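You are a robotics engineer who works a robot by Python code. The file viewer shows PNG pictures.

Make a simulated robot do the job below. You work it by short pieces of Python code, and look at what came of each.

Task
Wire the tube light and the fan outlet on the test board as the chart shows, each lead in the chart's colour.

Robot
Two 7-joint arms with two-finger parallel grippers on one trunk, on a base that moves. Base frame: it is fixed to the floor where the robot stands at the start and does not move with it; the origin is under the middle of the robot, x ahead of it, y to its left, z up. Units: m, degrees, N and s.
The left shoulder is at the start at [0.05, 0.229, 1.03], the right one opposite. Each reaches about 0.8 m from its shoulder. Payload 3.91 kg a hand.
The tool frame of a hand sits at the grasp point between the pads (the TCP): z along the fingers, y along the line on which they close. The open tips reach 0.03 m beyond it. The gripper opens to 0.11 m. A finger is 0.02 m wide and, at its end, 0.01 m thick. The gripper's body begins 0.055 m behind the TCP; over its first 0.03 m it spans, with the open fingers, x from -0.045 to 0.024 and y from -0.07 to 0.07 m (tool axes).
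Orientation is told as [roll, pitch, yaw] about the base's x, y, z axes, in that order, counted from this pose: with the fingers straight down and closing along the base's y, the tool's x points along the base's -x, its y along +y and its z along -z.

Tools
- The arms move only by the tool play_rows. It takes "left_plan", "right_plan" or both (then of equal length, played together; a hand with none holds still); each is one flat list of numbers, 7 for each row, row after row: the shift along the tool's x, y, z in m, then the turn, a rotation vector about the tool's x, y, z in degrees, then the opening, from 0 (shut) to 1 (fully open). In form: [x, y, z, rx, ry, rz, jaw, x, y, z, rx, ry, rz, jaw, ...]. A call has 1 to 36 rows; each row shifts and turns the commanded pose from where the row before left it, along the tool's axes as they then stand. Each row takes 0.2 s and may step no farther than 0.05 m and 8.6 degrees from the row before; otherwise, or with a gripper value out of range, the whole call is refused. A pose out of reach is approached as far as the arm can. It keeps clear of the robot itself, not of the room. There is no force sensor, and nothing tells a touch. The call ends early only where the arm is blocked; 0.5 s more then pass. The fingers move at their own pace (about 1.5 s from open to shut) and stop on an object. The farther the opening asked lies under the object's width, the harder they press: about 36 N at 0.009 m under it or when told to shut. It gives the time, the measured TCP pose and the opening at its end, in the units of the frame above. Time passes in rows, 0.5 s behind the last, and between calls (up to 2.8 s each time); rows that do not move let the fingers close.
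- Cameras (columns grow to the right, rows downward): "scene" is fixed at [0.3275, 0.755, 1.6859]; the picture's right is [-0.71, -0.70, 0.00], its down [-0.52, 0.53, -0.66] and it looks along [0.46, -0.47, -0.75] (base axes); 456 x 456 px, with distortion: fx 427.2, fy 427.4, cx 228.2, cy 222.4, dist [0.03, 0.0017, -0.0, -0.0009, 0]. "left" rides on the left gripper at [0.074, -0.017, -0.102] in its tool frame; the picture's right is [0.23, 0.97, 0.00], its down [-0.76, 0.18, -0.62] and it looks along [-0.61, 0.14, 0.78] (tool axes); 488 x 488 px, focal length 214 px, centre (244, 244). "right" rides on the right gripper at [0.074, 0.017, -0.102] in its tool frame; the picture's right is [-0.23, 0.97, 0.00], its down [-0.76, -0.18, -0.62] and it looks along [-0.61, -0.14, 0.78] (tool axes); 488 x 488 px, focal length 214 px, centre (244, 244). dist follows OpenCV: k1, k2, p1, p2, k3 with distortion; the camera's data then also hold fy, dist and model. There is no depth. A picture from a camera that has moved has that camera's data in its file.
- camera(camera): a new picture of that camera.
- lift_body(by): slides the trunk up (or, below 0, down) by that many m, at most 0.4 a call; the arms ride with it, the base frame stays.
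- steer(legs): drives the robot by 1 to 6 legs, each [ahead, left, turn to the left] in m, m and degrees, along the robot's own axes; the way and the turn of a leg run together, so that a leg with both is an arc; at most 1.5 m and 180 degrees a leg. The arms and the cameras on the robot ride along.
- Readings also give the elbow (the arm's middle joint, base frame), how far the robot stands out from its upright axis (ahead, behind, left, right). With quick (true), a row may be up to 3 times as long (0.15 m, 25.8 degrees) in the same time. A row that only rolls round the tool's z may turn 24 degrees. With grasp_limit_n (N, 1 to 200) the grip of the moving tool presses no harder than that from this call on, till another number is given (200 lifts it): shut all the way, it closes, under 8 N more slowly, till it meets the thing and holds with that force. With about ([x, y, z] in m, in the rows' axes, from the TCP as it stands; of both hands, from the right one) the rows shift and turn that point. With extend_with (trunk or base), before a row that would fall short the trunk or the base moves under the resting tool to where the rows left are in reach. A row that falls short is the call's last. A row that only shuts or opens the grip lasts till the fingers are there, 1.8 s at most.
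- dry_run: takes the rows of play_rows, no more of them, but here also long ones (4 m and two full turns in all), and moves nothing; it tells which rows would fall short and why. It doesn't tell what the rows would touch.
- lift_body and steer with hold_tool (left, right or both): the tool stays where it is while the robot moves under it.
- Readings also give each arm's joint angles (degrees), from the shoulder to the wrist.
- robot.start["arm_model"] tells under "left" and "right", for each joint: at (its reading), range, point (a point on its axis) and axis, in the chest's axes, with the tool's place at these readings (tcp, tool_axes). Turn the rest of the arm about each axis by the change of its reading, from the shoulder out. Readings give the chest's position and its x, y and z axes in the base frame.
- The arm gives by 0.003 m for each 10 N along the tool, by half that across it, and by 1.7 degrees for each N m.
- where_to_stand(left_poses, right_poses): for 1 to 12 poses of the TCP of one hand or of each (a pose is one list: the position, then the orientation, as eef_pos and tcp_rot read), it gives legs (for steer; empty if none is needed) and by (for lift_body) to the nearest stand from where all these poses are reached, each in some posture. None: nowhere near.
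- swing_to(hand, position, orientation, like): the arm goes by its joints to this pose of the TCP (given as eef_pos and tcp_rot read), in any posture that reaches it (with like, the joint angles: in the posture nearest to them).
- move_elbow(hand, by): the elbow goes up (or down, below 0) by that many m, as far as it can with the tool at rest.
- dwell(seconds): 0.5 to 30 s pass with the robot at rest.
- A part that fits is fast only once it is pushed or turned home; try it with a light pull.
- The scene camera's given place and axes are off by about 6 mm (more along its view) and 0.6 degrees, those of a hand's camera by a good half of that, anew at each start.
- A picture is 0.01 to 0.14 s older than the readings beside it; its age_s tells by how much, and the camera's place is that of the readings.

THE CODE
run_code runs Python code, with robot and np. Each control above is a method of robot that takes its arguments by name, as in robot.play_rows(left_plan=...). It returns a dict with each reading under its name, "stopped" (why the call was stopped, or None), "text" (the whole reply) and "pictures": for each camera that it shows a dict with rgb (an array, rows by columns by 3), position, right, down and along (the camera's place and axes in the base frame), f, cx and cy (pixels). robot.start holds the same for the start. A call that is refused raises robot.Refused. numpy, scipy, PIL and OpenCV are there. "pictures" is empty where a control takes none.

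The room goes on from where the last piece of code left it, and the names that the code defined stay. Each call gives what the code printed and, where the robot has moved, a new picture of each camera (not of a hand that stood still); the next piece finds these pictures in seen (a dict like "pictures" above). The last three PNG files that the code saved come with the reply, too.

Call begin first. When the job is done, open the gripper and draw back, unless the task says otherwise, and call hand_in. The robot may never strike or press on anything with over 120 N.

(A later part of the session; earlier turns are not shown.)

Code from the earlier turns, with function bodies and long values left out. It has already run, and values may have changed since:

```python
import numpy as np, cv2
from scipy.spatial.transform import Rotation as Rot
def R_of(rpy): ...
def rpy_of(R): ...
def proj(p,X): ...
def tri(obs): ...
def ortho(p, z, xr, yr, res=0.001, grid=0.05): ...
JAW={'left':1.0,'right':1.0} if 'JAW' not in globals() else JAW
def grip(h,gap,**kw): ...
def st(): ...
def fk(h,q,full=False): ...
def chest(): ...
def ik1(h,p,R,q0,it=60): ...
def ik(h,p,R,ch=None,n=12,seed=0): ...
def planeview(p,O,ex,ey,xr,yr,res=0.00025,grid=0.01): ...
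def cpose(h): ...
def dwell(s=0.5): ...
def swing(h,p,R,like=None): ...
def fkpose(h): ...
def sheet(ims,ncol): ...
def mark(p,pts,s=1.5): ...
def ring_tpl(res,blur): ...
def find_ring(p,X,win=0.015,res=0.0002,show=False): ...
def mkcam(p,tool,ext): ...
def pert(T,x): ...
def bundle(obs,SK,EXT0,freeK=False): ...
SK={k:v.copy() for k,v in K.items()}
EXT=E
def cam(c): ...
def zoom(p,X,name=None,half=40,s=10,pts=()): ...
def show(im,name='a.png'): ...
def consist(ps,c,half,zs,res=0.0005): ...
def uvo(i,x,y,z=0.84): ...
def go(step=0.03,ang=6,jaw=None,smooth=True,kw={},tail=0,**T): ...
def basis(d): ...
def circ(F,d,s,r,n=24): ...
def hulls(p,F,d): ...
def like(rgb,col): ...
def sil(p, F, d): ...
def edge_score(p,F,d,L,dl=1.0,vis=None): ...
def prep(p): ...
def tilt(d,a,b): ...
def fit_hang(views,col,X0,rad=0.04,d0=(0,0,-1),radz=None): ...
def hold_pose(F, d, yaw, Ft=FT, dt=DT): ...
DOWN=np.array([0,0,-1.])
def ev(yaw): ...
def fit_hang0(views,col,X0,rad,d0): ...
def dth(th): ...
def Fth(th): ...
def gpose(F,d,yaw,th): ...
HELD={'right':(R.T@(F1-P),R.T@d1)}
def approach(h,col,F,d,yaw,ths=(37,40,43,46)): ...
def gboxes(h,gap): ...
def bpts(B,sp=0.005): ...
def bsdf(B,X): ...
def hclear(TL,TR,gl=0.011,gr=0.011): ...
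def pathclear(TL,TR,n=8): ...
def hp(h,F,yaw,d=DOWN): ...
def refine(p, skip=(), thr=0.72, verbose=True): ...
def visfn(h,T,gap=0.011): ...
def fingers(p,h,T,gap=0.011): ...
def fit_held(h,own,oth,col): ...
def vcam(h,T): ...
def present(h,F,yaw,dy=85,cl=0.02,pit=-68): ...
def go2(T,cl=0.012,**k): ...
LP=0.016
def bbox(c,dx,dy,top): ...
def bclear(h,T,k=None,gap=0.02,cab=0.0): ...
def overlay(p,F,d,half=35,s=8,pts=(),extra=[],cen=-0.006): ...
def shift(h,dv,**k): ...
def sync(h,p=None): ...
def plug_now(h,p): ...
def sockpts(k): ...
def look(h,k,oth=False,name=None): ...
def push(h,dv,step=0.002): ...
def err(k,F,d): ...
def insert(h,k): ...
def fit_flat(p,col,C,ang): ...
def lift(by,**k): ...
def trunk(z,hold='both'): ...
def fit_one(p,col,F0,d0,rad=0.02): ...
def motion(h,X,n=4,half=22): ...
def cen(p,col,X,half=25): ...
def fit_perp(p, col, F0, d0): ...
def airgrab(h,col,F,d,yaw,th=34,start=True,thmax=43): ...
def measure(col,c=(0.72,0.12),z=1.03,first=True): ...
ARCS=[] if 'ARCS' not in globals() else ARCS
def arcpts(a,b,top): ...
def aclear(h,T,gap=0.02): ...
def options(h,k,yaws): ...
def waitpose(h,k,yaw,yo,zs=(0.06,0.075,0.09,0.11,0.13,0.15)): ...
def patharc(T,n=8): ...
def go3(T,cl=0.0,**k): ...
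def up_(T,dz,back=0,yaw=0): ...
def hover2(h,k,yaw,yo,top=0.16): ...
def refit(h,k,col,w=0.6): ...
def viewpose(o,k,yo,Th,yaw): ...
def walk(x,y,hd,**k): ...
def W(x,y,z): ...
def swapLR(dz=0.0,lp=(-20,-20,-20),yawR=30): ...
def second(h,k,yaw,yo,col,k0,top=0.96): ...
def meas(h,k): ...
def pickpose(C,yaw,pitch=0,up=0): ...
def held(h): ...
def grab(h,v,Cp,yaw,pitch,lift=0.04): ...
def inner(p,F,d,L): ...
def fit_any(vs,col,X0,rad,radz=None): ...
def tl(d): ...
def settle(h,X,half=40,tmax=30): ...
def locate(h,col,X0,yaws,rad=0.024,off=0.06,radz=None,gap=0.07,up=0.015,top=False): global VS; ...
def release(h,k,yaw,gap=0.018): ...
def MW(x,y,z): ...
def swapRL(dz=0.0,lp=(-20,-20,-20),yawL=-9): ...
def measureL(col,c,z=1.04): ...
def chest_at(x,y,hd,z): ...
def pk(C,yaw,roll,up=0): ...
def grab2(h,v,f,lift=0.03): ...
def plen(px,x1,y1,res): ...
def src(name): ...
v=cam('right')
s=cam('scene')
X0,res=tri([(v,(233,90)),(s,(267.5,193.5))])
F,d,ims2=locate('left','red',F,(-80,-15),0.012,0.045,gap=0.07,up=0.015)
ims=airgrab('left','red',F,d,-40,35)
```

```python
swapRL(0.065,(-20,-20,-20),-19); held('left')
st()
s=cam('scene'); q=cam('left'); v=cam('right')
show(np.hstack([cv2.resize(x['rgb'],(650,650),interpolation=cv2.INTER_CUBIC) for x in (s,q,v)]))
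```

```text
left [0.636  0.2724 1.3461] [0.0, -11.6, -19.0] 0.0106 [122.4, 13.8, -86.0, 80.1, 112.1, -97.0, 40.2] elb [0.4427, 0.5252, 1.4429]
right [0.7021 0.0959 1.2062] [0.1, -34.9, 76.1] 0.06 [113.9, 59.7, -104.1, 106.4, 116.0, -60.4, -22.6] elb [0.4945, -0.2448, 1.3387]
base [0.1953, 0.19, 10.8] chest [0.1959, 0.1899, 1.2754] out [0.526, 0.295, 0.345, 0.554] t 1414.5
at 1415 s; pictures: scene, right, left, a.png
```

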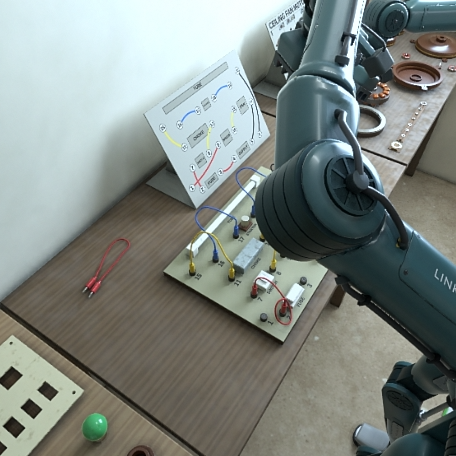

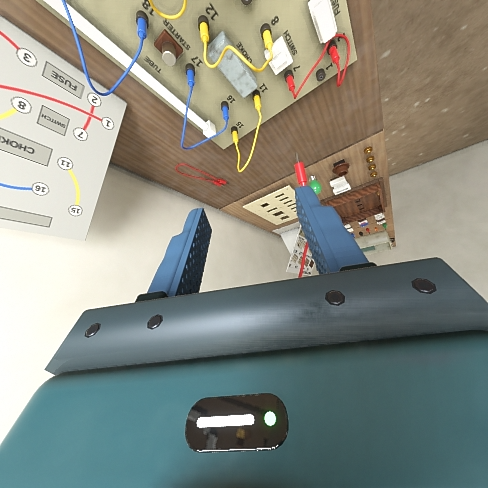

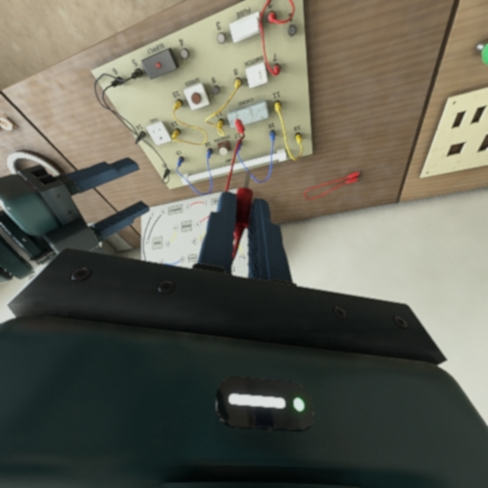

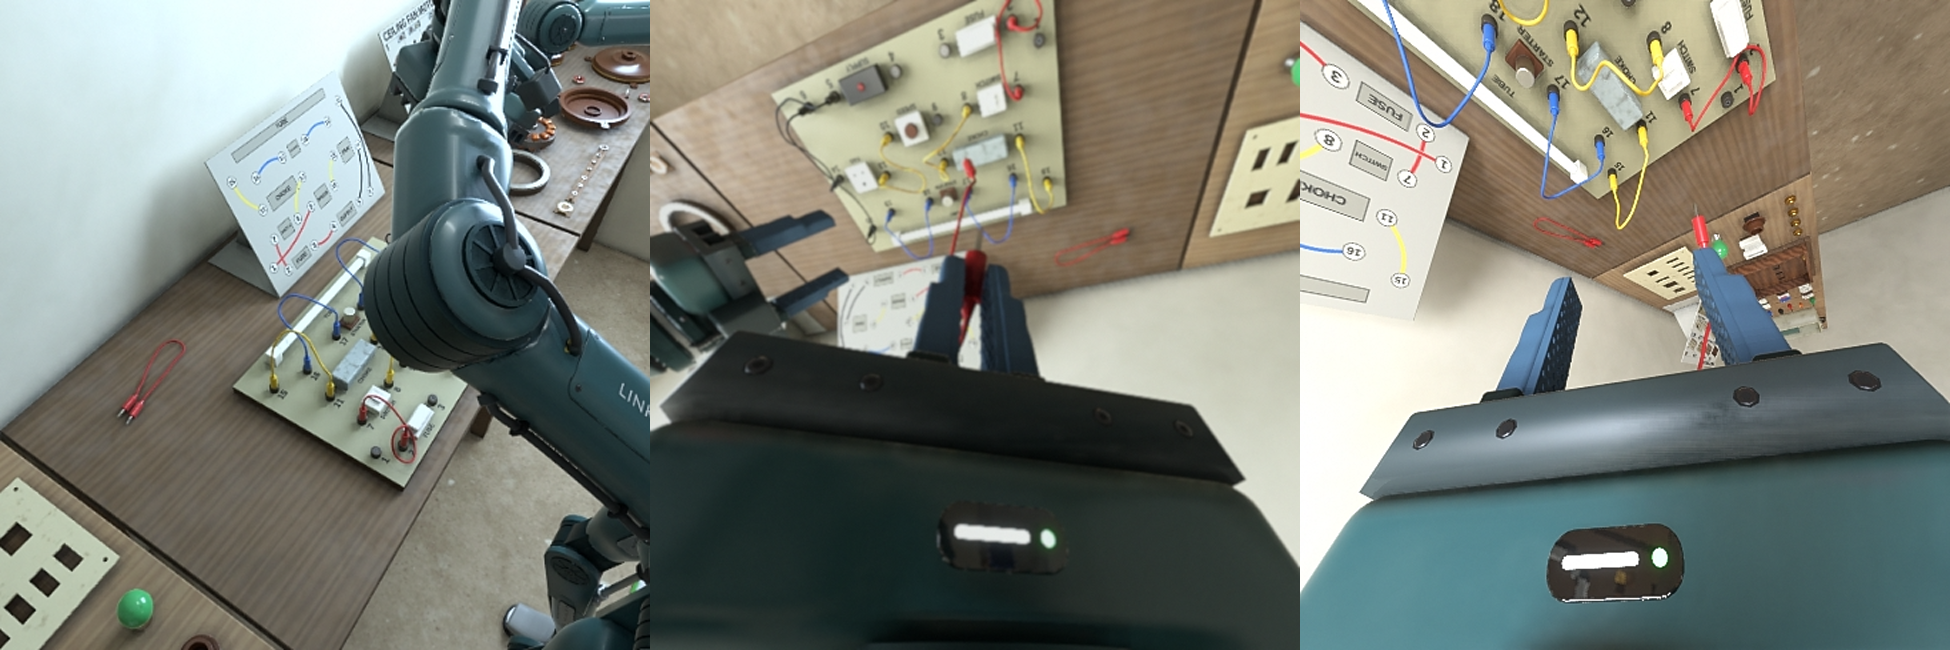

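```python
X0,res=tri([(v,(299,164)),(q,(239,122))]); print(X0,res)
F,d,ims=locate('right','red',X0,(106,56),0.025,0.09,gap=0.09,up=0.02)
show(np.hstack(ims))
```

```text
[0.6758 0.2496 1.068 ] [0.0004, 0.0004]
  still after 2.9 s (6)
  still after 1.8 s (8)
hang [0.6764 0.2482 1.0673] [-0.0096 -0.2093 -0.9778] (0.66, 41.6) tilt 12 toward -93
at 1423 s; pictures: scene, right, a.png
```

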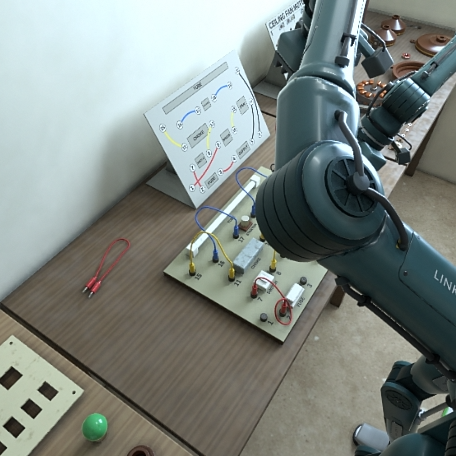

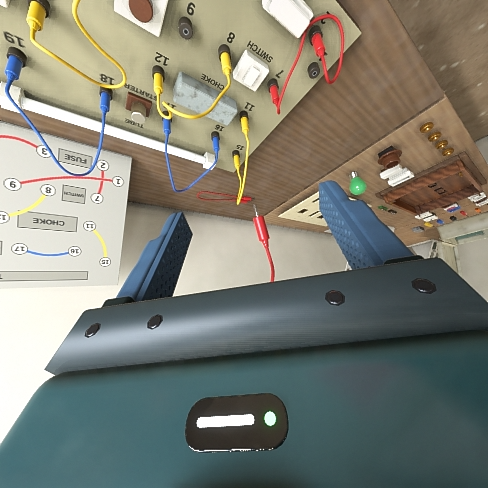

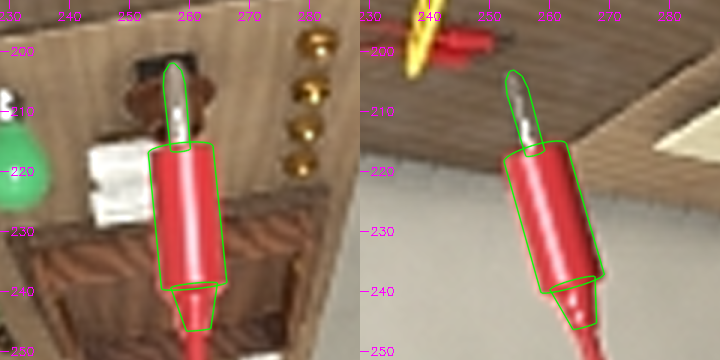

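```python
go3({'right':hold_pose(F-0.11*ev(60)+[0,0,0.0],DOWN,60)})
pl,Rl=cpose('left'); Rz=Rot.from_euler('z',38,degrees=True).as_matrix(); c=np.array([F[0],F[1],pl[2]])
Tn=(c+Rz@(pl-c)+[0,0.02,0],Rz@Rl); print(Tn[0],rpy_of(Tn[1]),ik('left',*Tn,n=1))
go3({'left':Tn},step=0.01,ang=3); dwell(3); held('left')
F,d,ims=locate('right','red',F+[0,0.02,0],(85,35),0.025,0.08,gap=0.09,up=0.02)
show(np.hstack(ims))
```

```text
[0.6274 0.2626 1.345 ] [ -0. -12.  19.] [(16.0, array([128.,   9., -92.,  79., 114., -99.,  79.]), array([0.437, 0.499, 1.463]))]
  still after 2.9 s (6)
  still after 1.8 s (7)
hang [0.6798 0.2583 1.0662] [ 0.1422 -0.2394 -0.9605] (0.66, 46.7) tilt 16 toward -59
at 1438 s; pictures: scene, right, left, a.png
```

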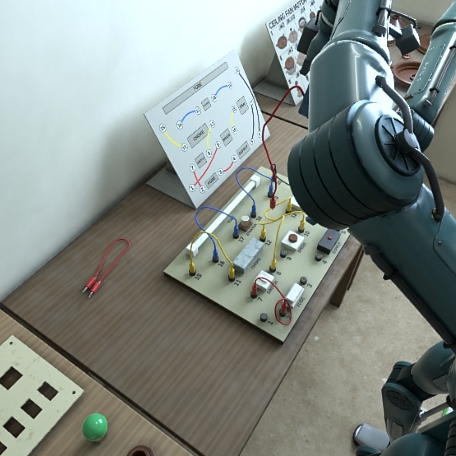

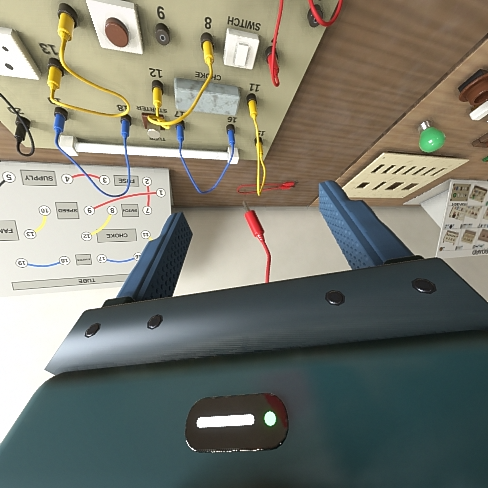

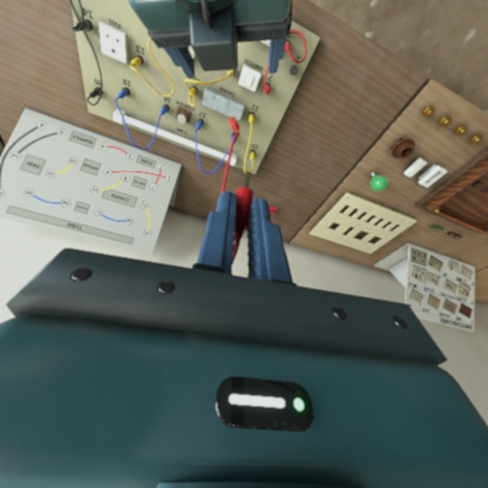

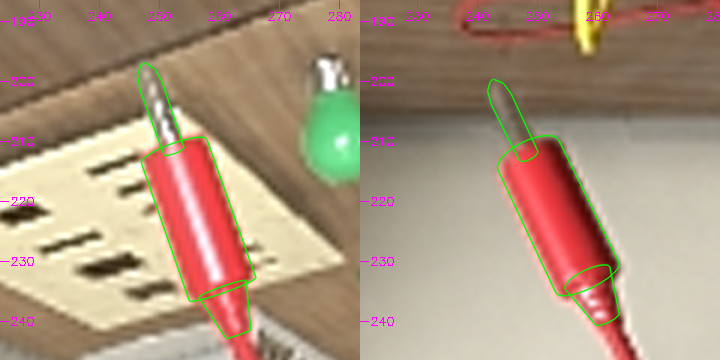

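```python
T=gpose(F,d,24,35); print(T[0],rpy_of(T[1]),ik('right',*T,n=1),hclear(cpose('left'),T))
ims=airgrab('right','red',F,d,24,35); show(np.hstack(ims)); print(HELD)
```

```text
[0.6648 0.2619 1.0989] [-19.7923 -35.2031  35.7202] [(29.0, array([  99.,   16., -104.,  111.,   55.,  -86.,   81.]), array([ 0.595, -0.033,  1.317]))] 0.05583898486769493
th 35 in-hand off [-0.5 -0.1  0.1] moved [0.1 0.8 0.6] elev 26 36.8
gap 0.0108 [0.0101 0.0007 0.0346] 34.7
{'left': (array([ 0.0099, -0.0006,  0.0342]), array([0.6125, 0.    , 0.7904])), 'right': (array([0.0101, 0.0007, 0.0346]), array([0.5697, 0.    , 0.8219]))}
at 1443 s; pictures: scene, right, a.png
```

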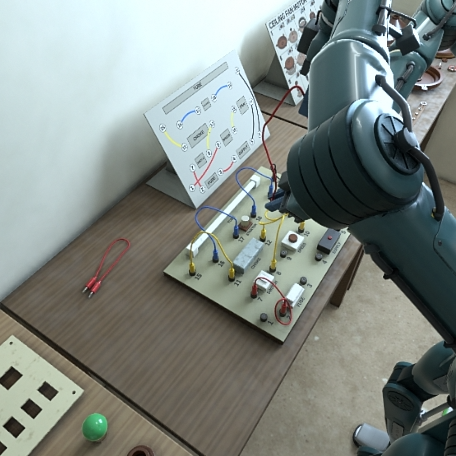

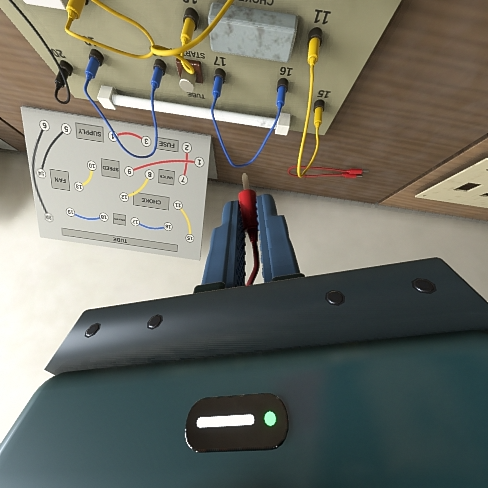

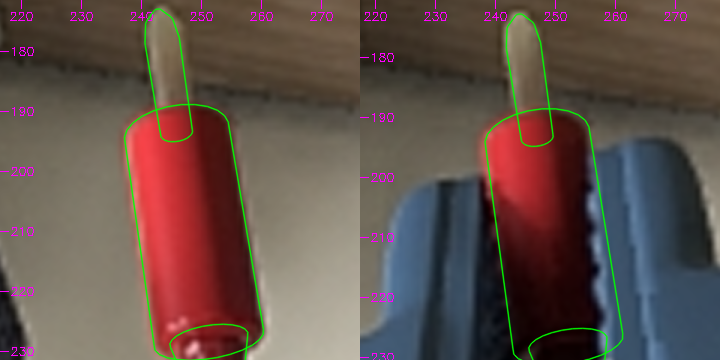

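```python
ims=measureL('red',W(0.70,0.14,0),1.07); held('left'); held('right'); show(np.hstack(ims))
options('right',9,(-10,0,10,20,30,45,60,80))
options('left',1,(-90,-75,-60,-45,-30,-15,0))
```

```text
held left [ 0.0089 -0.0013  0.0363] th 36.2 change [-1.04 -0.67  2.16 -0.77] score 35.2
held right [0.01   0.0005 0.0343] th 33.0 change [-0.14 -0.16 -0.27 -0.88] score 21.6
right 9 yaw -10 clear 2, arcs 8 (32.0, array([ 52.,  25., -90.,  95.,  20., -83., 100.]))
right 9 yaw 0 clear 2, arcs 15 (38.0, array([ 51.,  29., -89.,  98.,  19., -77.,  92.]))
right 9 yaw 10 clear 2, arcs 24 (44.0, array([ 51.,  32., -89., 100.,  20., -70.,  83.]))
right 9 yaw 20 clear 2, arcs 28 (43.0, array([ 51.,  35., -89., 101.,  21., -63.,  73.]))
right 9 yaw 30 clear 2, arcs 28 (42.0, array([ 52.,  38., -90., 102.,  25., -55.,  63.]))
right 9 yaw 45 clear 3, arcs 15 (44.0, array([ 54.,  41., -91., 100.,  35., -45.,  43.]))
right 9 yaw 60 clear 5, arcs 3 (48.0, array([ 57.,  42., -93.,  96.,  51., -37.,  17.]))
right 9 yaw 80 clear 9, arcs 1 None
left 1 yaw -90 clear 16, arcs 33 (60.0, array([ 50.,  38., -79.,  84.,  95., -55., -69.]))
left 1 yaw -75 clear 16, arcs 30 (52.0, array([ 52.,  42., -85.,  92.,  87., -43., -48.]))
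left 1 yaw -60 clear 16, arcs 29 (45.0, array([ 52.,  44., -89.,  99.,  69., -35., -18.]))
left 1 yaw -45 clear 16, arcs 24 (39.0, array([ 50.,  45., -90., 105.,  44., -36.,  16.]))
left 1 yaw -30 clear 14, arcs 20 (35.0, array([ 47.,  43., -88., 109.,  26., -45.,  43.]))
left 1 yaw -15 clear 10, arcs 17 (34.0, array([ 44.,  40., -87., 110.,  15., -57.,  62.]))
left 1 yaw 0 clear 6, arcs 13 (34.0, array([ 42.,  35., -87., 110.,   9., -70.,  76.]))
at 1455 s; pictures: scene, right, left, a.png
```

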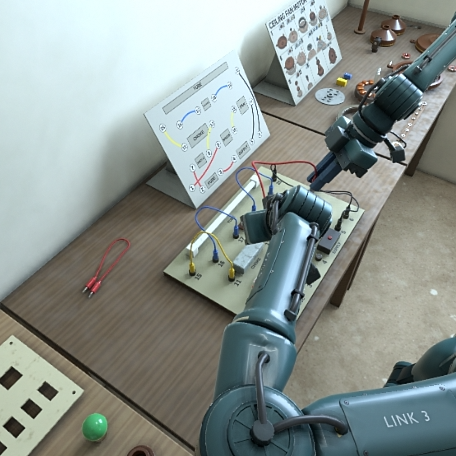

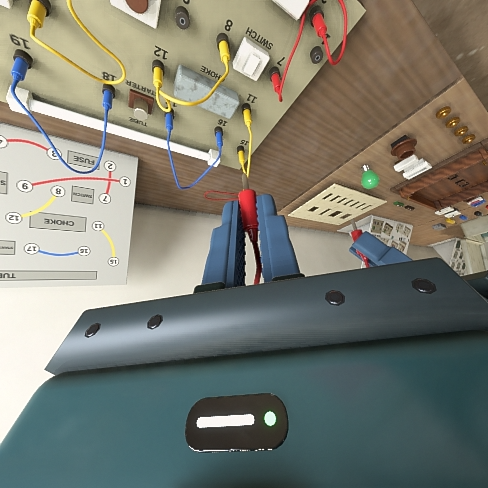

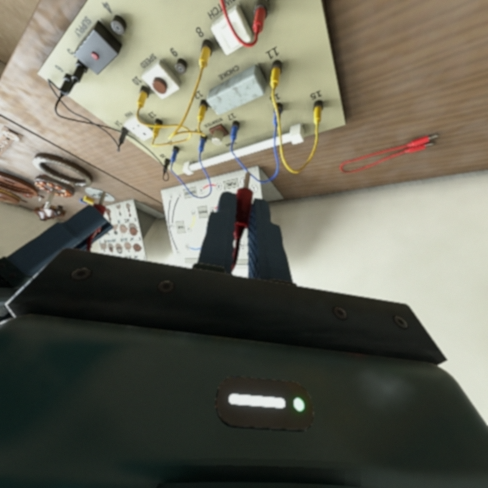

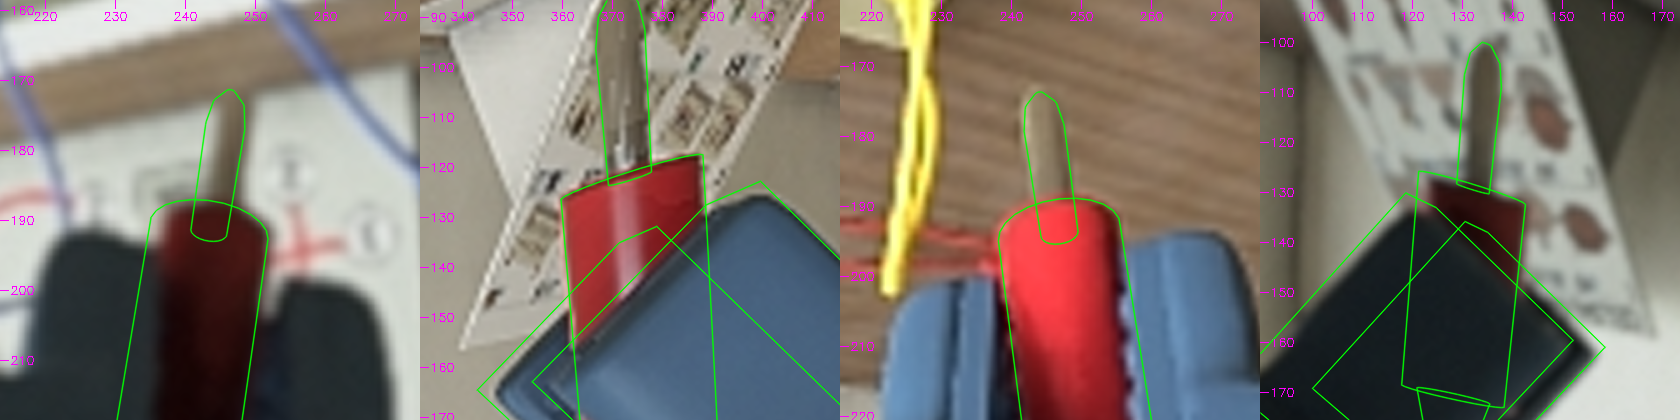

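```python
a,b=HELD['left']; a=a.copy(); a[1]=-0.0004; HELD['left']=(a,b)
print(src('waitpose')); print(src('viewpose'))
To=waitpose('right',9,28,-55); print(To[0],rpy_of(To[1]),hclear(To,hp('right',SK[9],28)),aclear('left',To))
```

```text
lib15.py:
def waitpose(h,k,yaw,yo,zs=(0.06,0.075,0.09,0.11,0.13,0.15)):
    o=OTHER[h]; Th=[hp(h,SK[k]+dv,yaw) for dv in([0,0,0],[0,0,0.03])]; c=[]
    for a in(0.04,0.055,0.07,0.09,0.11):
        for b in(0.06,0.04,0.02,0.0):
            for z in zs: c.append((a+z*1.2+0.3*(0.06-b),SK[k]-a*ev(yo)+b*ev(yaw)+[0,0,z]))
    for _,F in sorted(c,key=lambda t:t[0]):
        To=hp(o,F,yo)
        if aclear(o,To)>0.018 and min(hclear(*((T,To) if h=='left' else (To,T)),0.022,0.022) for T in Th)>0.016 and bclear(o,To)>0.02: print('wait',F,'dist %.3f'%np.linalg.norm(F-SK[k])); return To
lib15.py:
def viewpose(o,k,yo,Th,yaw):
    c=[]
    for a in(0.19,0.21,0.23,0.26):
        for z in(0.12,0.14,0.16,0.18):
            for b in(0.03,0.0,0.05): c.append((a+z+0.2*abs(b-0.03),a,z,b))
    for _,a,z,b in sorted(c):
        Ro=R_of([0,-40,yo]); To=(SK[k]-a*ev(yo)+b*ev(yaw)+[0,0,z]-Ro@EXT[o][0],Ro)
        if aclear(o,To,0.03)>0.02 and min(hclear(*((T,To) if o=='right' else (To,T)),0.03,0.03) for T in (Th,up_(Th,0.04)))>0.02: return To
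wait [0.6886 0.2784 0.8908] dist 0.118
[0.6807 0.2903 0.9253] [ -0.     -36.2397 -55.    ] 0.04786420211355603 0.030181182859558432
at 1455 s; pictures: none, as the robot has not moved
```

```python
To=hp('left',[0.668,0.295,0.94],-55); Th=hp('right',SK[9]+[0,0,0.025],28)
print(hclear(To,Th),hclear(To,hp('right',SK[9],28)),aclear('left',To))
go3({'right':up_(Th,0.16,0.01,28),'left':up_(To,0.09,0.01,-55)})
go3({'right':up_(Th,0.025),'left':up_(To,0.02)},step=0.02); go3({'right':Th,'left':To},step=0.012)
ims=refit('right',9,'red'); show(np.hstack(ims))
```

```text
0.052251511563702155 0.059969438800330004 0.042189176310413364
held right [0.0093 0.0005 0.0359] th 33.6 change [-0.72 -0.19  1.61  0.31] score 17.6
  tip change mm [-0.57 -0.03  1.52] [3, 9] []
at 1461 s; pictures: scene, right, left, a.png
```

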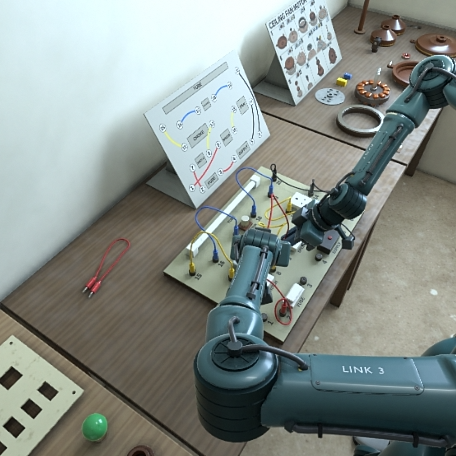

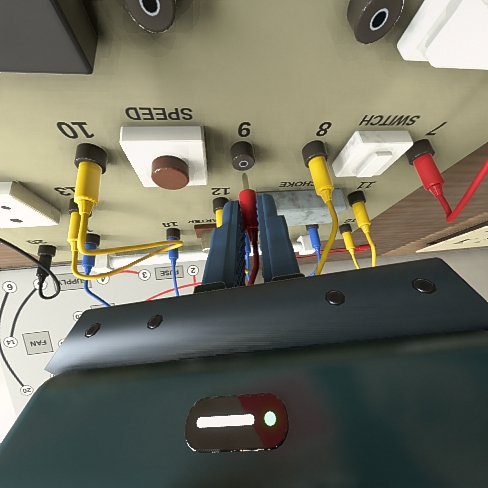

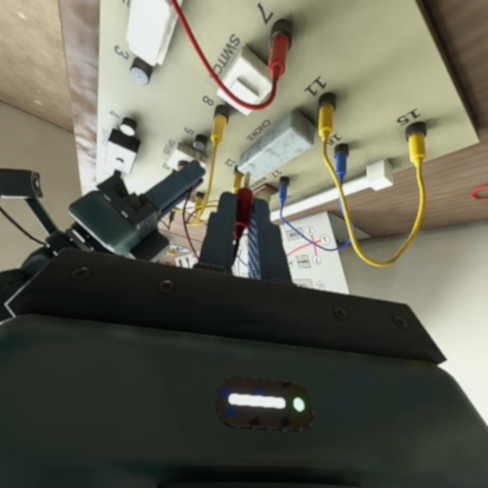

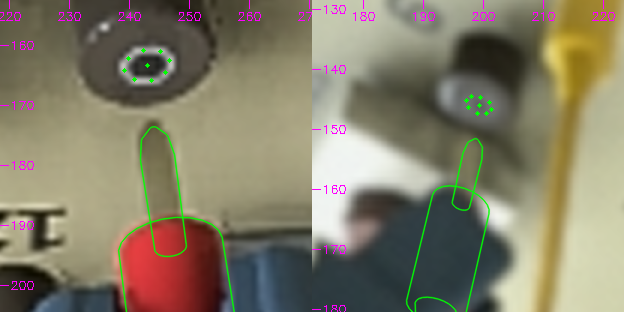

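```python
ims=insert('right',9); show(np.hstack(ims))
```

```text
align [ 1.06 -0.03  2.93] [3, 4, 9]
  align [-0.42 -0.01  2.93] [3, 4, 9]
  enter [ 1.16  0.63 -3.83] give 0.1
  mid [  1.21   0.67 -10.09] give 1.8
  seat height -0.6 give 4.4
  pull: height -0.58 give -1.2 gap 0.0108
at 1470 s; pictures: scene, right, a.png
```

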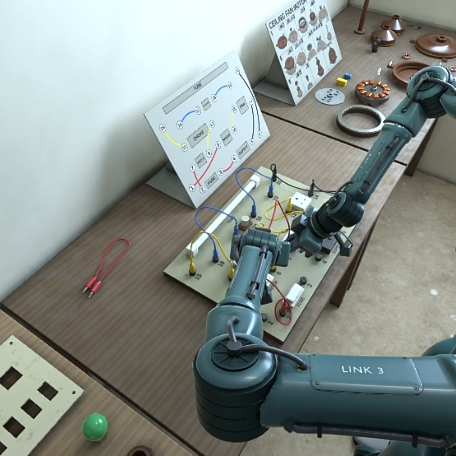

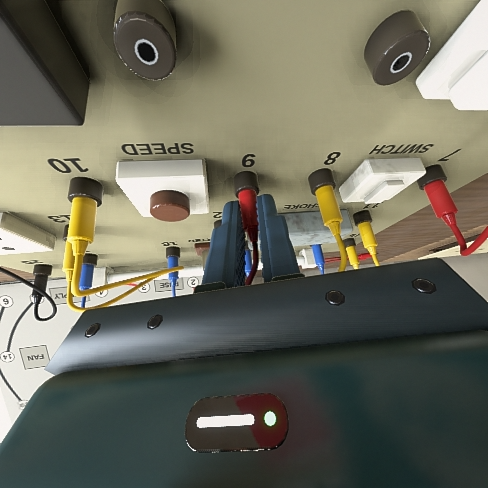

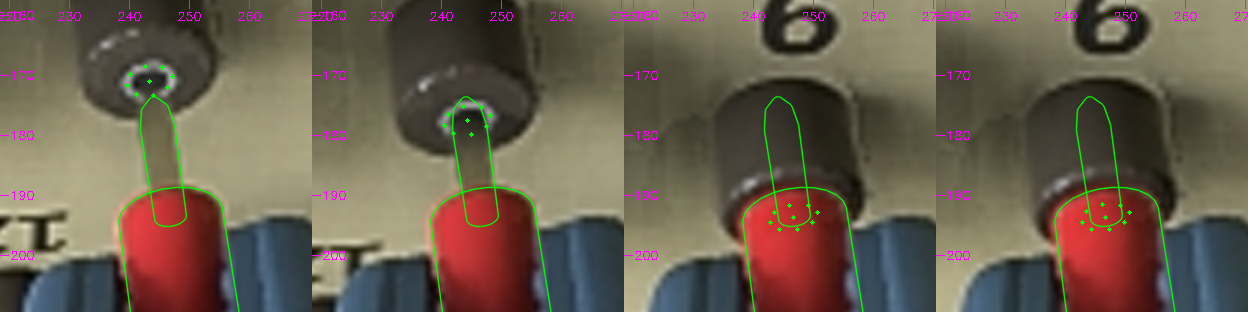

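```python
release('right',9,28,gap=0.017)
shift('right',[-0.03,-0.02,0.05],step=0.02)
go3({'left':hp('left',[0.615,0.345,0.935],-60)},step=0.015); held('left')
ims=second('left',1,-60,45,'red',9); show(np.hstack(ims))
```

```text
view [0.5877 0.2453 0.9212]
held left [ 0.0077 -0.0006  0.0377] th 35.3 change [-1.18  0.05  1.4  -0.47] score 33.0
  tip change mm [-1.39 -0.15  1.55] [] [3]
at 1480 s; pictures: scene, right, left, a.png
```

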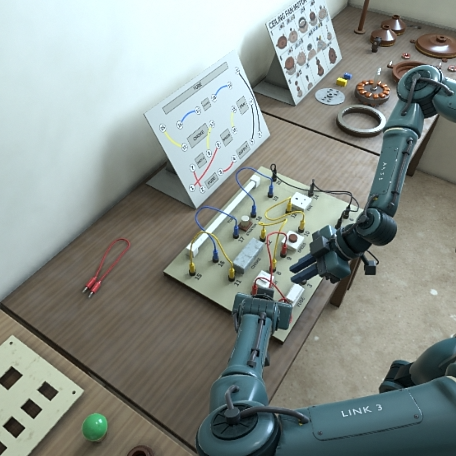

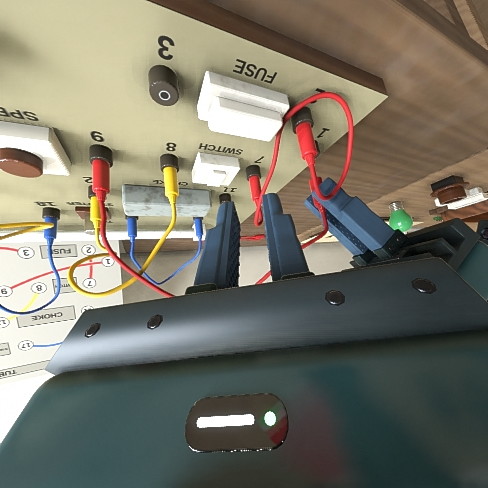

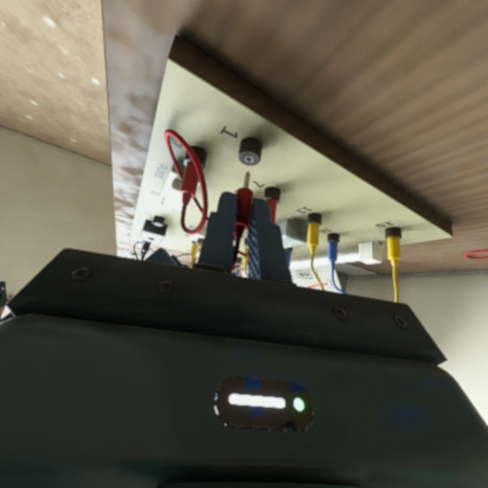

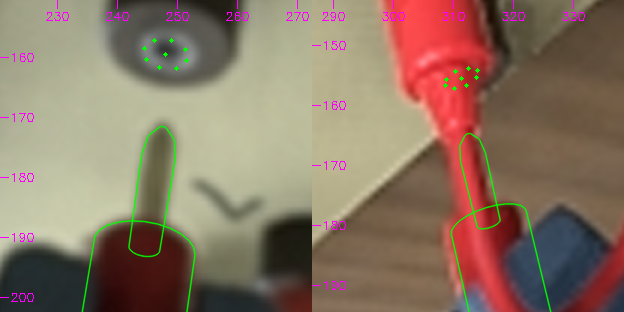

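```python
Ro=R_of([0,-40,18]); To=(SK[1]-0.21*ev(20)+[0,0,0.14]-Ro@EXT['right'][0],Ro)
Th=hp('left',SK[1],-60)
print(To[0],aclear('right',To),hclear(Th,To),hclear(up_(Th,0.04),To),ik('right',*To,n=1))
Ro2=R_of([0,-40,85]); To2=(SK[1]-0.21*ev(88)+[0,0,0.15]-Ro2@EXT['right'][0],Ro2)
print(To2[0],aclear('right',To2),hclear(Th,To2),hclear(up_(Th,0.04),To2),ik('right',*To2,n=1))
```

```text
[0.5234 0.3005 0.9412] 0.04656174665858488 0.01444276225422712 0.018610679360439385 [(16.0, array([ 53.,   9., -98., 115.,  11., -99.,  96.]), array([ 0.534, -0.01 ,  1.082]))]
[0.6198 0.2558 0.9512] 0.0329497320563899 0.07119763588218708 0.06613168672496267 [(8.0, array([ 101.,   22., -139.,  106.,   49.,   -6.,   43.]), array([ 0.592, -0.075,  1.312]))]
at 1480 s; pictures: none, as the robot has not moved
```

```python
Ro2=R_of([0,-32,78]); To2=(SK[1]-0.20*ev(84)+[0,0,0.17]-Ro2@EXT['right'][0],Ro2)
print(To2[0],aclear('right',To2),hclear(Th,To2),ik('right',*To2,n=1))
go3({'right':To2},step=0.012,ang=4)
ims=refit('left',1,'red'); show(np.hstack(ims)); print(HELD)
```

```text
[0.6193 0.2578 0.955 ] 0.03172375804520829 0.07148286406488959 [(37.0, array([  74.,   34., -100.,  107.,   64.,  -45.,   14.]), array([ 0.57 , -0.13 ,  1.194]))]
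held left [ 0.0078 -0.0004  0.0372] th 35.9 change [-1.08  0.17  0.89 -0.15] score 34.9
  tip change mm [-1.14 -0.03  0.94] [] [1]
{'left': (array([ 0.0082, -0.0004,  0.0369]), array([0.5912, 0.    , 0.8066]))}
at 1482 s; pictures: scene, right, a.png
```

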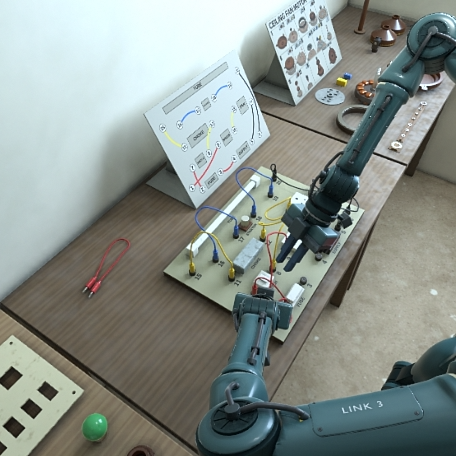

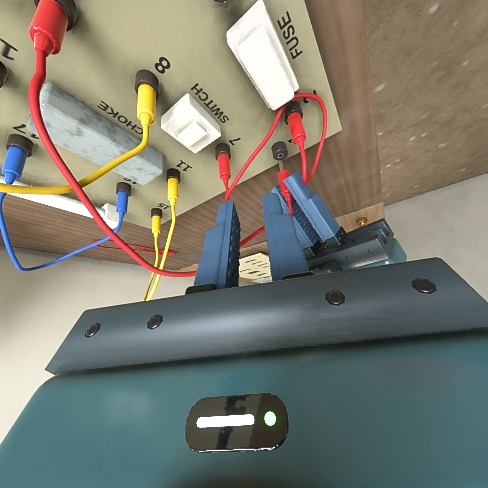

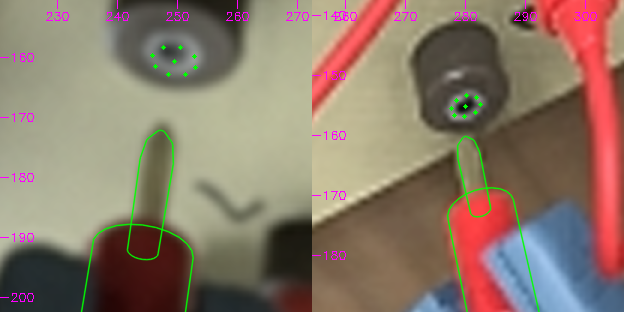

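```python
HELD['left']=(np.array([0.0079,-0.0003,0.0371]),HELD['left'][1])
print(src('meas')); print(src('err')); print(src('find_ring')); print(src('push'))
p=cam('left'); print(find_ring(p,SK[1],0.003),proj(p,SK[1]))
show(zoom(p,SK[1],None,15,20,pts=sockpts(1)))
```

```text
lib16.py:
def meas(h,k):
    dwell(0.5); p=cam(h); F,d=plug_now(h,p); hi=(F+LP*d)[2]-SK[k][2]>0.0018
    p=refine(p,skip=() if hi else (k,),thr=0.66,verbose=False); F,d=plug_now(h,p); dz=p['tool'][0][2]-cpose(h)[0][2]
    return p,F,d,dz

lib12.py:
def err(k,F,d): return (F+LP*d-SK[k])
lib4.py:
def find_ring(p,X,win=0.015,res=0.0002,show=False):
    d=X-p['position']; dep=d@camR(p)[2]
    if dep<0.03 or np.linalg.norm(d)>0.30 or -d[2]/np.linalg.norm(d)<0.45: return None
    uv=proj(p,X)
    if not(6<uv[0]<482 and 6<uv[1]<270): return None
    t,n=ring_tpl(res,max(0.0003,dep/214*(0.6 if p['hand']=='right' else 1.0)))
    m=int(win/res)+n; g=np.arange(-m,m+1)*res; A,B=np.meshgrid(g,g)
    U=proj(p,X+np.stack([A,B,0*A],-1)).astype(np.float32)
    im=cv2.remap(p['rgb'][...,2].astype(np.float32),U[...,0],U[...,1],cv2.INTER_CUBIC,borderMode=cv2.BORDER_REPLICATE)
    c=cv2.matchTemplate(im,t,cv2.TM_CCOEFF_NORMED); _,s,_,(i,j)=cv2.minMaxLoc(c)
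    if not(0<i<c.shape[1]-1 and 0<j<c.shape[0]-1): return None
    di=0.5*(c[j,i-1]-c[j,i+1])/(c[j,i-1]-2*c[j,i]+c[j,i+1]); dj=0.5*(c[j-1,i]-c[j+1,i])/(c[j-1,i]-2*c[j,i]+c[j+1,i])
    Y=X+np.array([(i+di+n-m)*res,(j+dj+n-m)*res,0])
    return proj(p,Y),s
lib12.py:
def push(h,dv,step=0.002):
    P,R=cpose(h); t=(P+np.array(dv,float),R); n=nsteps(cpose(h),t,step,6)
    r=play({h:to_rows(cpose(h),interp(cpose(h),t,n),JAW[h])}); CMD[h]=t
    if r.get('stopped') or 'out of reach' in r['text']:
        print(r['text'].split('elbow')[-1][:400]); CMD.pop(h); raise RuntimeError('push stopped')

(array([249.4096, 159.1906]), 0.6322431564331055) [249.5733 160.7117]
at 1482 s; pictures: a.png
```

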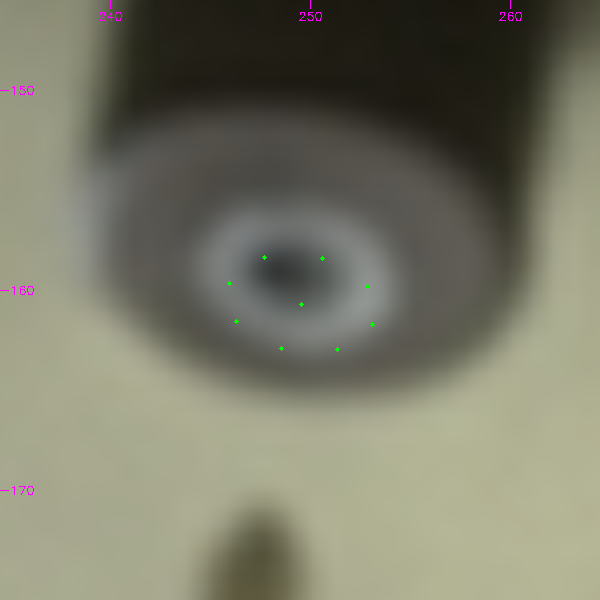

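```python
def meas(h,k):
    dwell(0.5); p=cam(h); F,d=plug_now(h,p); hi=(F+LP*d)[2]-SK[k][2]>0.0018
    p=refine(p,skip=() if hi else (k,),thr=0.56,verbose=False); F,d=plug_now(h,p); dz=p['tool'][0][2]-cpose(h)[0][2]
    return p,F,d,dz
ims=insert('left',1); v=cam('right'); show(np.hstack(ims+[zoom(v,SK[1],None,26,6)]))
```

```text
align [0.76 0.6  3.25] [1]
  align [ 0.22 -0.21  3.09] [1]
  enter [-0.63 -1.24 -4.47] give -0.5
  mid [ -0.13  -0.68 -10.42] give 1.5
  seat height -0.86 give 4.1
  seat height -0.8 give 4.6
  pull: height 0.01 give -0.4 gap 0.0104
at 1493 s; pictures: scene, left, a.png
```

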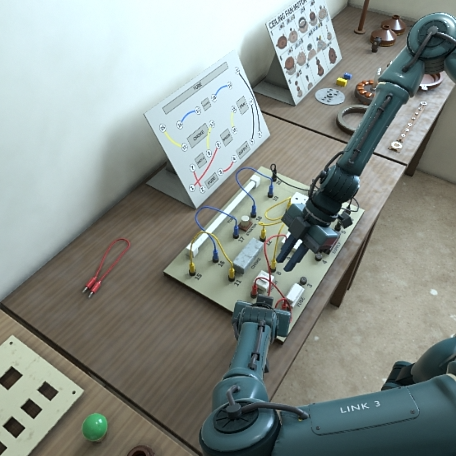

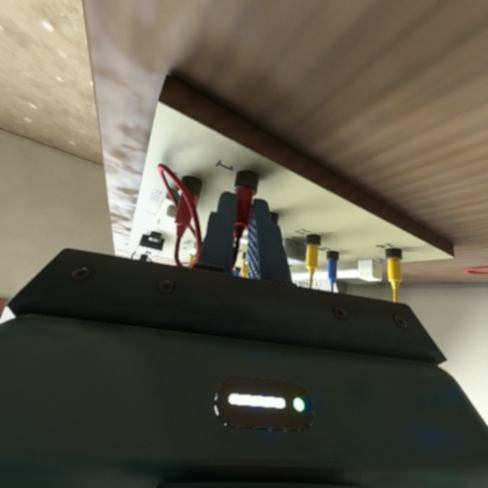

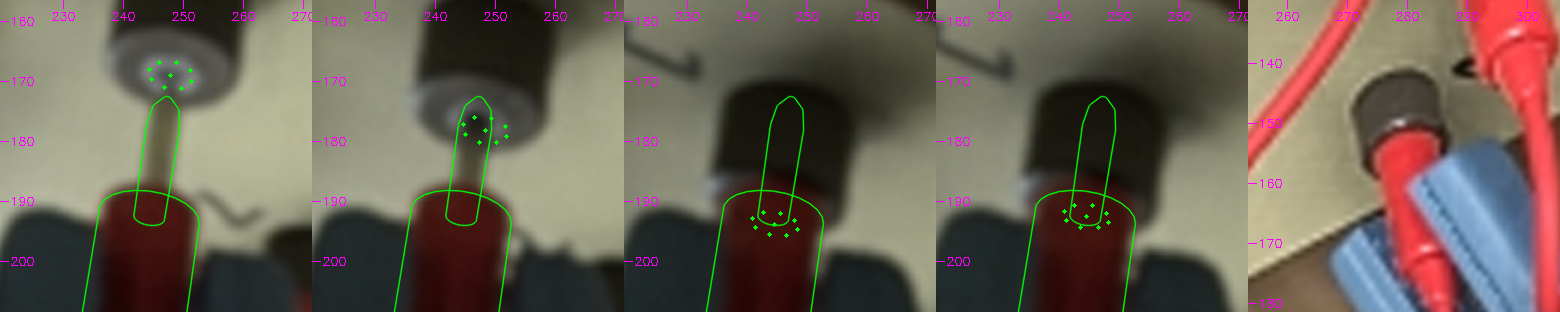

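```python
release('left',1,-60,gap=0.018); ARCS.append((1,9,0.95))
dwell(0.5); v=cam('right'); q=cam('left')
show(np.hstack([zoom(v,SK[1]+[0,0,0.01],None,45,8),zoom(q,SK[1]+[0,0,0.01],None,45,8)]))
shift('left',[-0.01,0.03,0.12],step=0.025); shift('right',[-0.03,-0.04,0.12],step=0.025); st()
```

```text
left [0.5593 0.434  1.0526] [0.1, -36.3, -59.8] 0.0183 [95.7, 67.0, -111.2, 122.9, 96.0, -40.7, -21.6] elb [0.2831, 0.7237, 1.2846]
right [0.5893 0.2162 1.076 ] [-0.2, -32.0, 78.1] 0.0175 [112.6, 37.8, -123.6, 125.1, 80.9, -33.8, 23.0] elb [0.555, -0.1573, 1.3651]
base [0.1953, 0.19, 10.8] chest [0.1951, 0.1903, 1.2758] out [0.451, 0.295, 0.574, 0.476] t 1499.0
at 1499 s; pictures: scene, right, left, a.png
```

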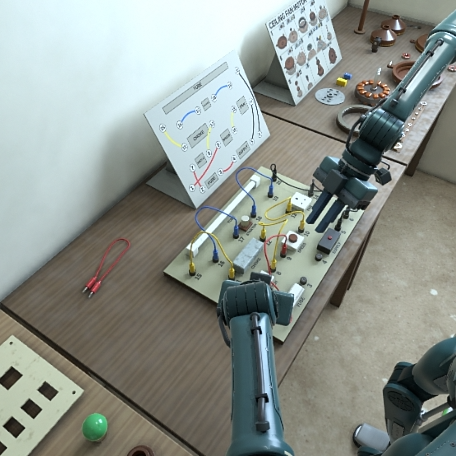

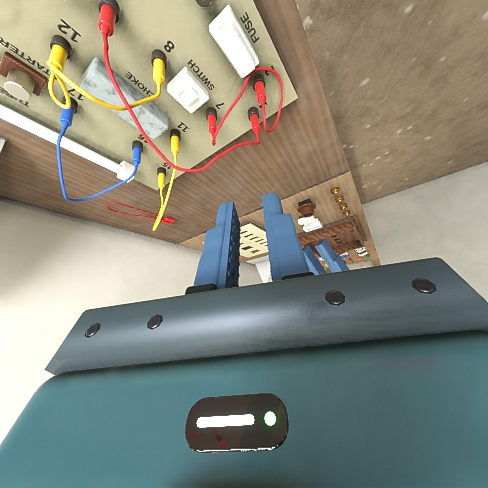

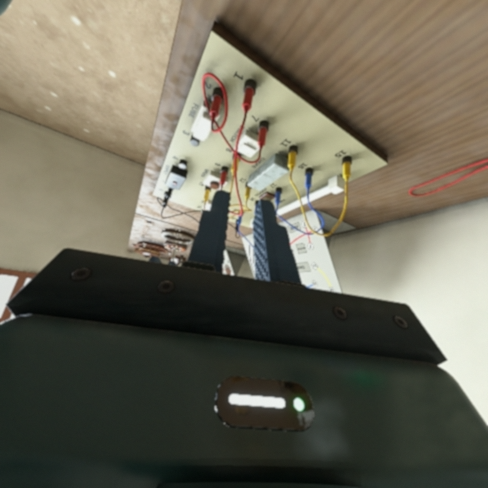

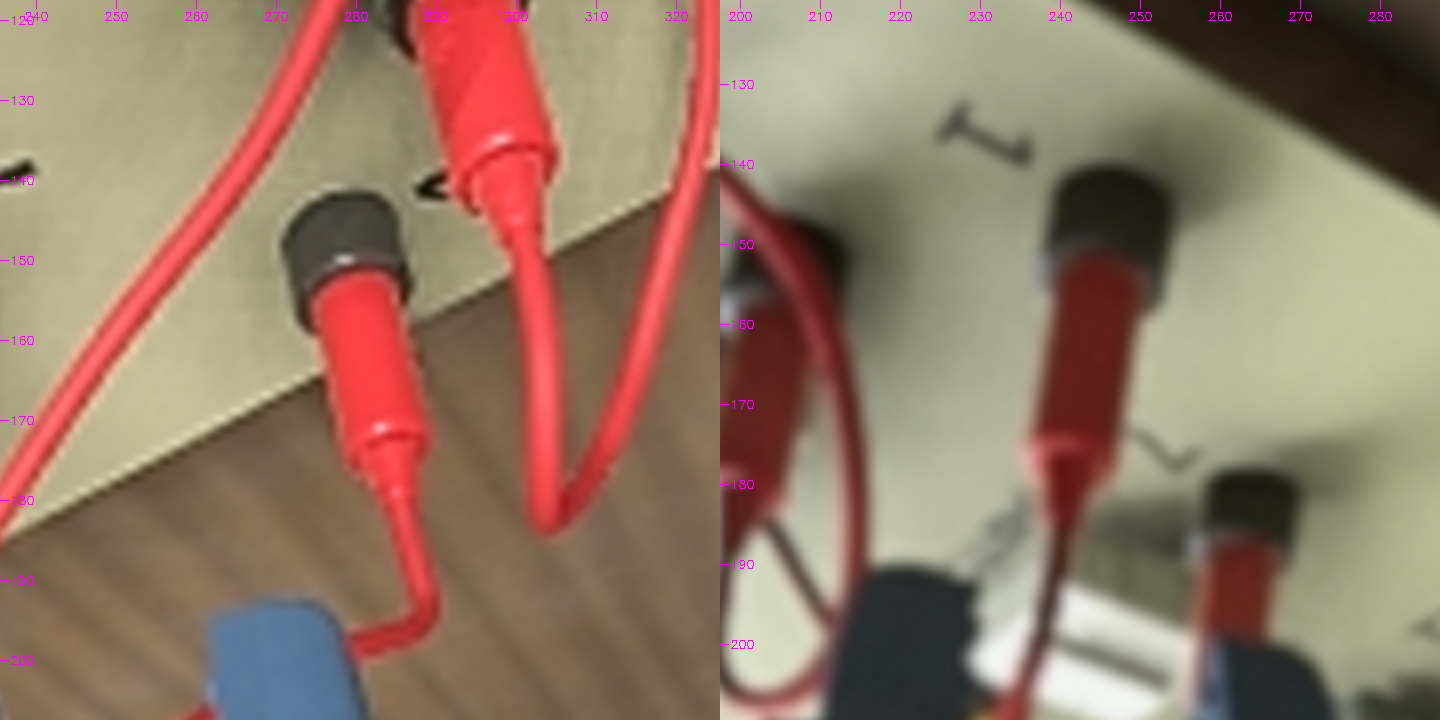

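```python
go3({'left':(W(0.66,0.34,1.16),[0,-20,-20]),'right':(W(0.66,-0.06,1.16),[0,-25,50])})
walk(0.185,0.405,-55)
walk(0.22,0.41,-55)
st()
```

```text
base [0.1892, 0.4021, -55.4] edge distance 0.303 
base [0.2195, 0.415, -55.5] edge distance 0.271 
left [0.6297 0.1672 1.1596] [0.0, -20.2, -86.0] 0.0183 [115.0, 59.1, -107.1, 121.5, 92.6, -70.0, 31.7] elb [0.7374, 0.5105, 1.3472]
right [0.2625 0.0074 1.1578] [-0.2, -25.0, -16.3] 0.0175 [131.6, 67.2, -122.3, 138.7, 92.4, -61.5, 30.8] elb [-0.1105, -0.0083, 1.3605]
base [0.2195, 0.415, -55.5] chest [0.2177, 0.4132, 1.2783] out [0.466, 0.295, 0.551, 0.573] t 1507.8
at 1508 s; pictures: scene, right, left
```

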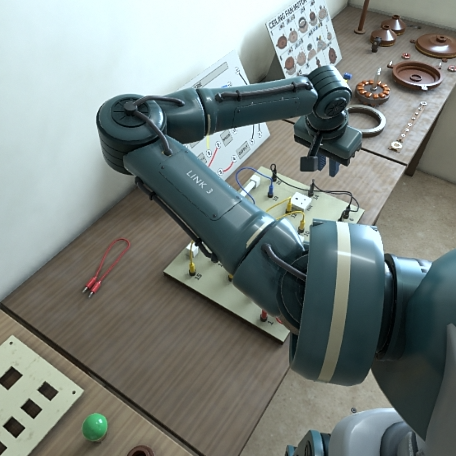

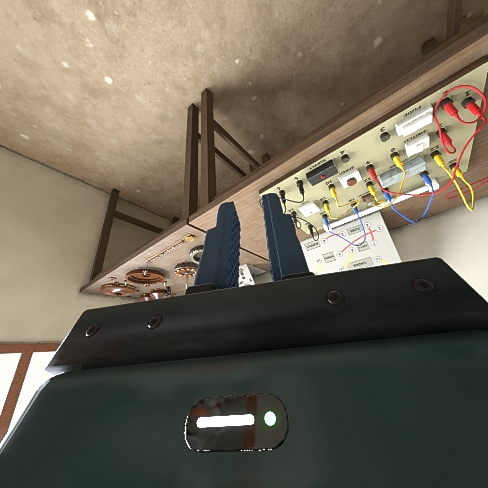

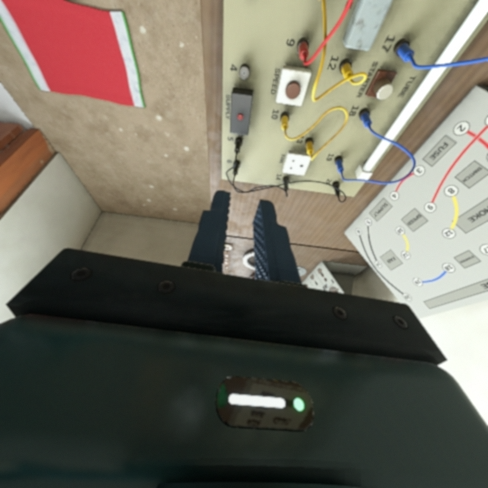

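```python
go3({'left':([0.78,0.50,1.14],[0,0,-72])})
trunk(1.10); st()
for C in ((0.958,0.573),(0.980,0.578)):
    for roll in (0,10,20,-10):
        T=pk(C,-72,roll); s=ik('left',*T,n=1); print(C,roll,T[1][:,2].round(2),s[0] if s else None)
```

```text
left [0.7795 0.502  1.1425] [-0.1, 0.1, -72.0] 0.0183 [46.3, 113.8, -17.6, 101.8, 114.5, -115.6, -12.3] elb [0.6298, 0.7253, 1.1972]
right [0.2625 0.0067 1.159 ] [-0.2, -25.0, -16.3] 0.0175 [148.1, 59.8, -107.3, 120.1, 122.2, -81.7, 21.6] elb [-0.1026, 0.0143, 1.2424]
base [0.2197, 0.415, -55.5] chest [0.2187, 0.4118, 1.0993] out [0.393, 0.295, 0.579, 0.553] t 1514.4
(0.958, 0.573) 0 [ 0.  0. -1.] (43.0, array([ 51.,  95., -73.,  66., 102., -72., -47.]), array([0.691, 0.678, 1.109]))
(0.958, 0.573) 10 [ 0.17  0.05 -0.98] (47.0, array([ 51., 100., -75.,  79.,  93., -62., -36.]), array([0.675, 0.696, 1.126]))
(0.958, 0.573) 20 [ 0.33  0.11 -0.94] (43.0, array([ 49., 104., -76.,  89.,  80., -55., -22.]), array([0.664, 0.706, 1.14 ]))
(0.958, 0.573) -10 [-0.17 -0.05 -0.98] (30.0, array([ 51.,  87., -67.,  50., 105., -85., -56.]), array([0.708, 0.65 , 1.085]))
(0.98, 0.578) 0 [ 0.  0. -1.] (40.0, array([ 51.,  90., -69.,  57., 100., -75., -51.]), array([0.701, 0.662, 1.094]))
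(0.98, 0.578) 10 [ 0.17  0.05 -0.98] (50.0, array([ 51.,  97., -73.,  71.,  94., -64., -40.]), array([0.685, 0.685, 1.115]))
(0.98, 0.578) 20 [ 0.33  0.11 -0.94] (46.0, array([ 49., 101., -75.,  83.,  82., -55., -27.]), array([0.673, 0.698, 1.131]))
(0.98, 0.578) -10 [-0.17 -0.05 -0.98] (25.0, array([ 56.,  80., -64.,  36.,  98., -90., -63.]), array([0.72 , 0.62 , 1.067]))
at 1514 s; pictures: scene, left
```

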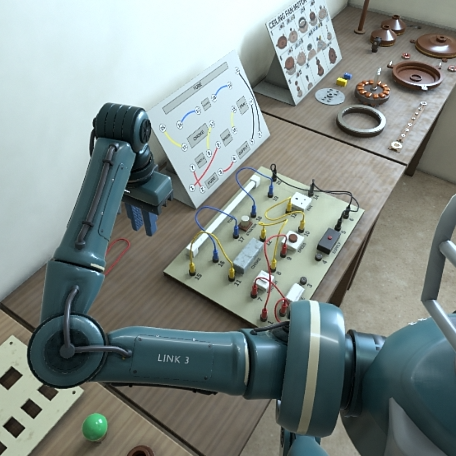

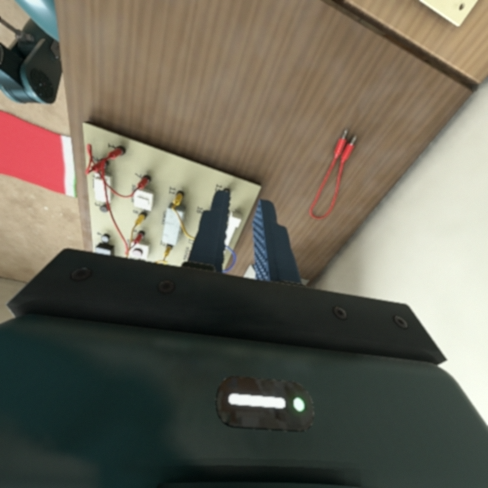

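```python
JAW['left']=0.03/0.11
go3({'left':pk((0.96,0.573),-72,0,0.17)}); go3({'left':pk((0.965,0.575),-72,0,0.05)},step=0.02); dwell(0.5)
v=cam('left'); im=ortho(v,0.8058,(0.90,1.04),(0.50,0.64),0.0002,0.01)
C1,a1,i1=fit_flat(v,'red',np.array([0.958,0.573]),108); C2,a2,i2=fit_flat(v,'red',np.array([0.980,0.578]),108)
show(im); show(np.hstack([i1,i2]),'b.png')
```

```text
flat [0.9541 0.5679 0.8058] 113.5 23.0
flat [0.9733 0.5686 0.8058] 107.6 22.2
at 1519 s; pictures: scene, left, a.png, b.png
```

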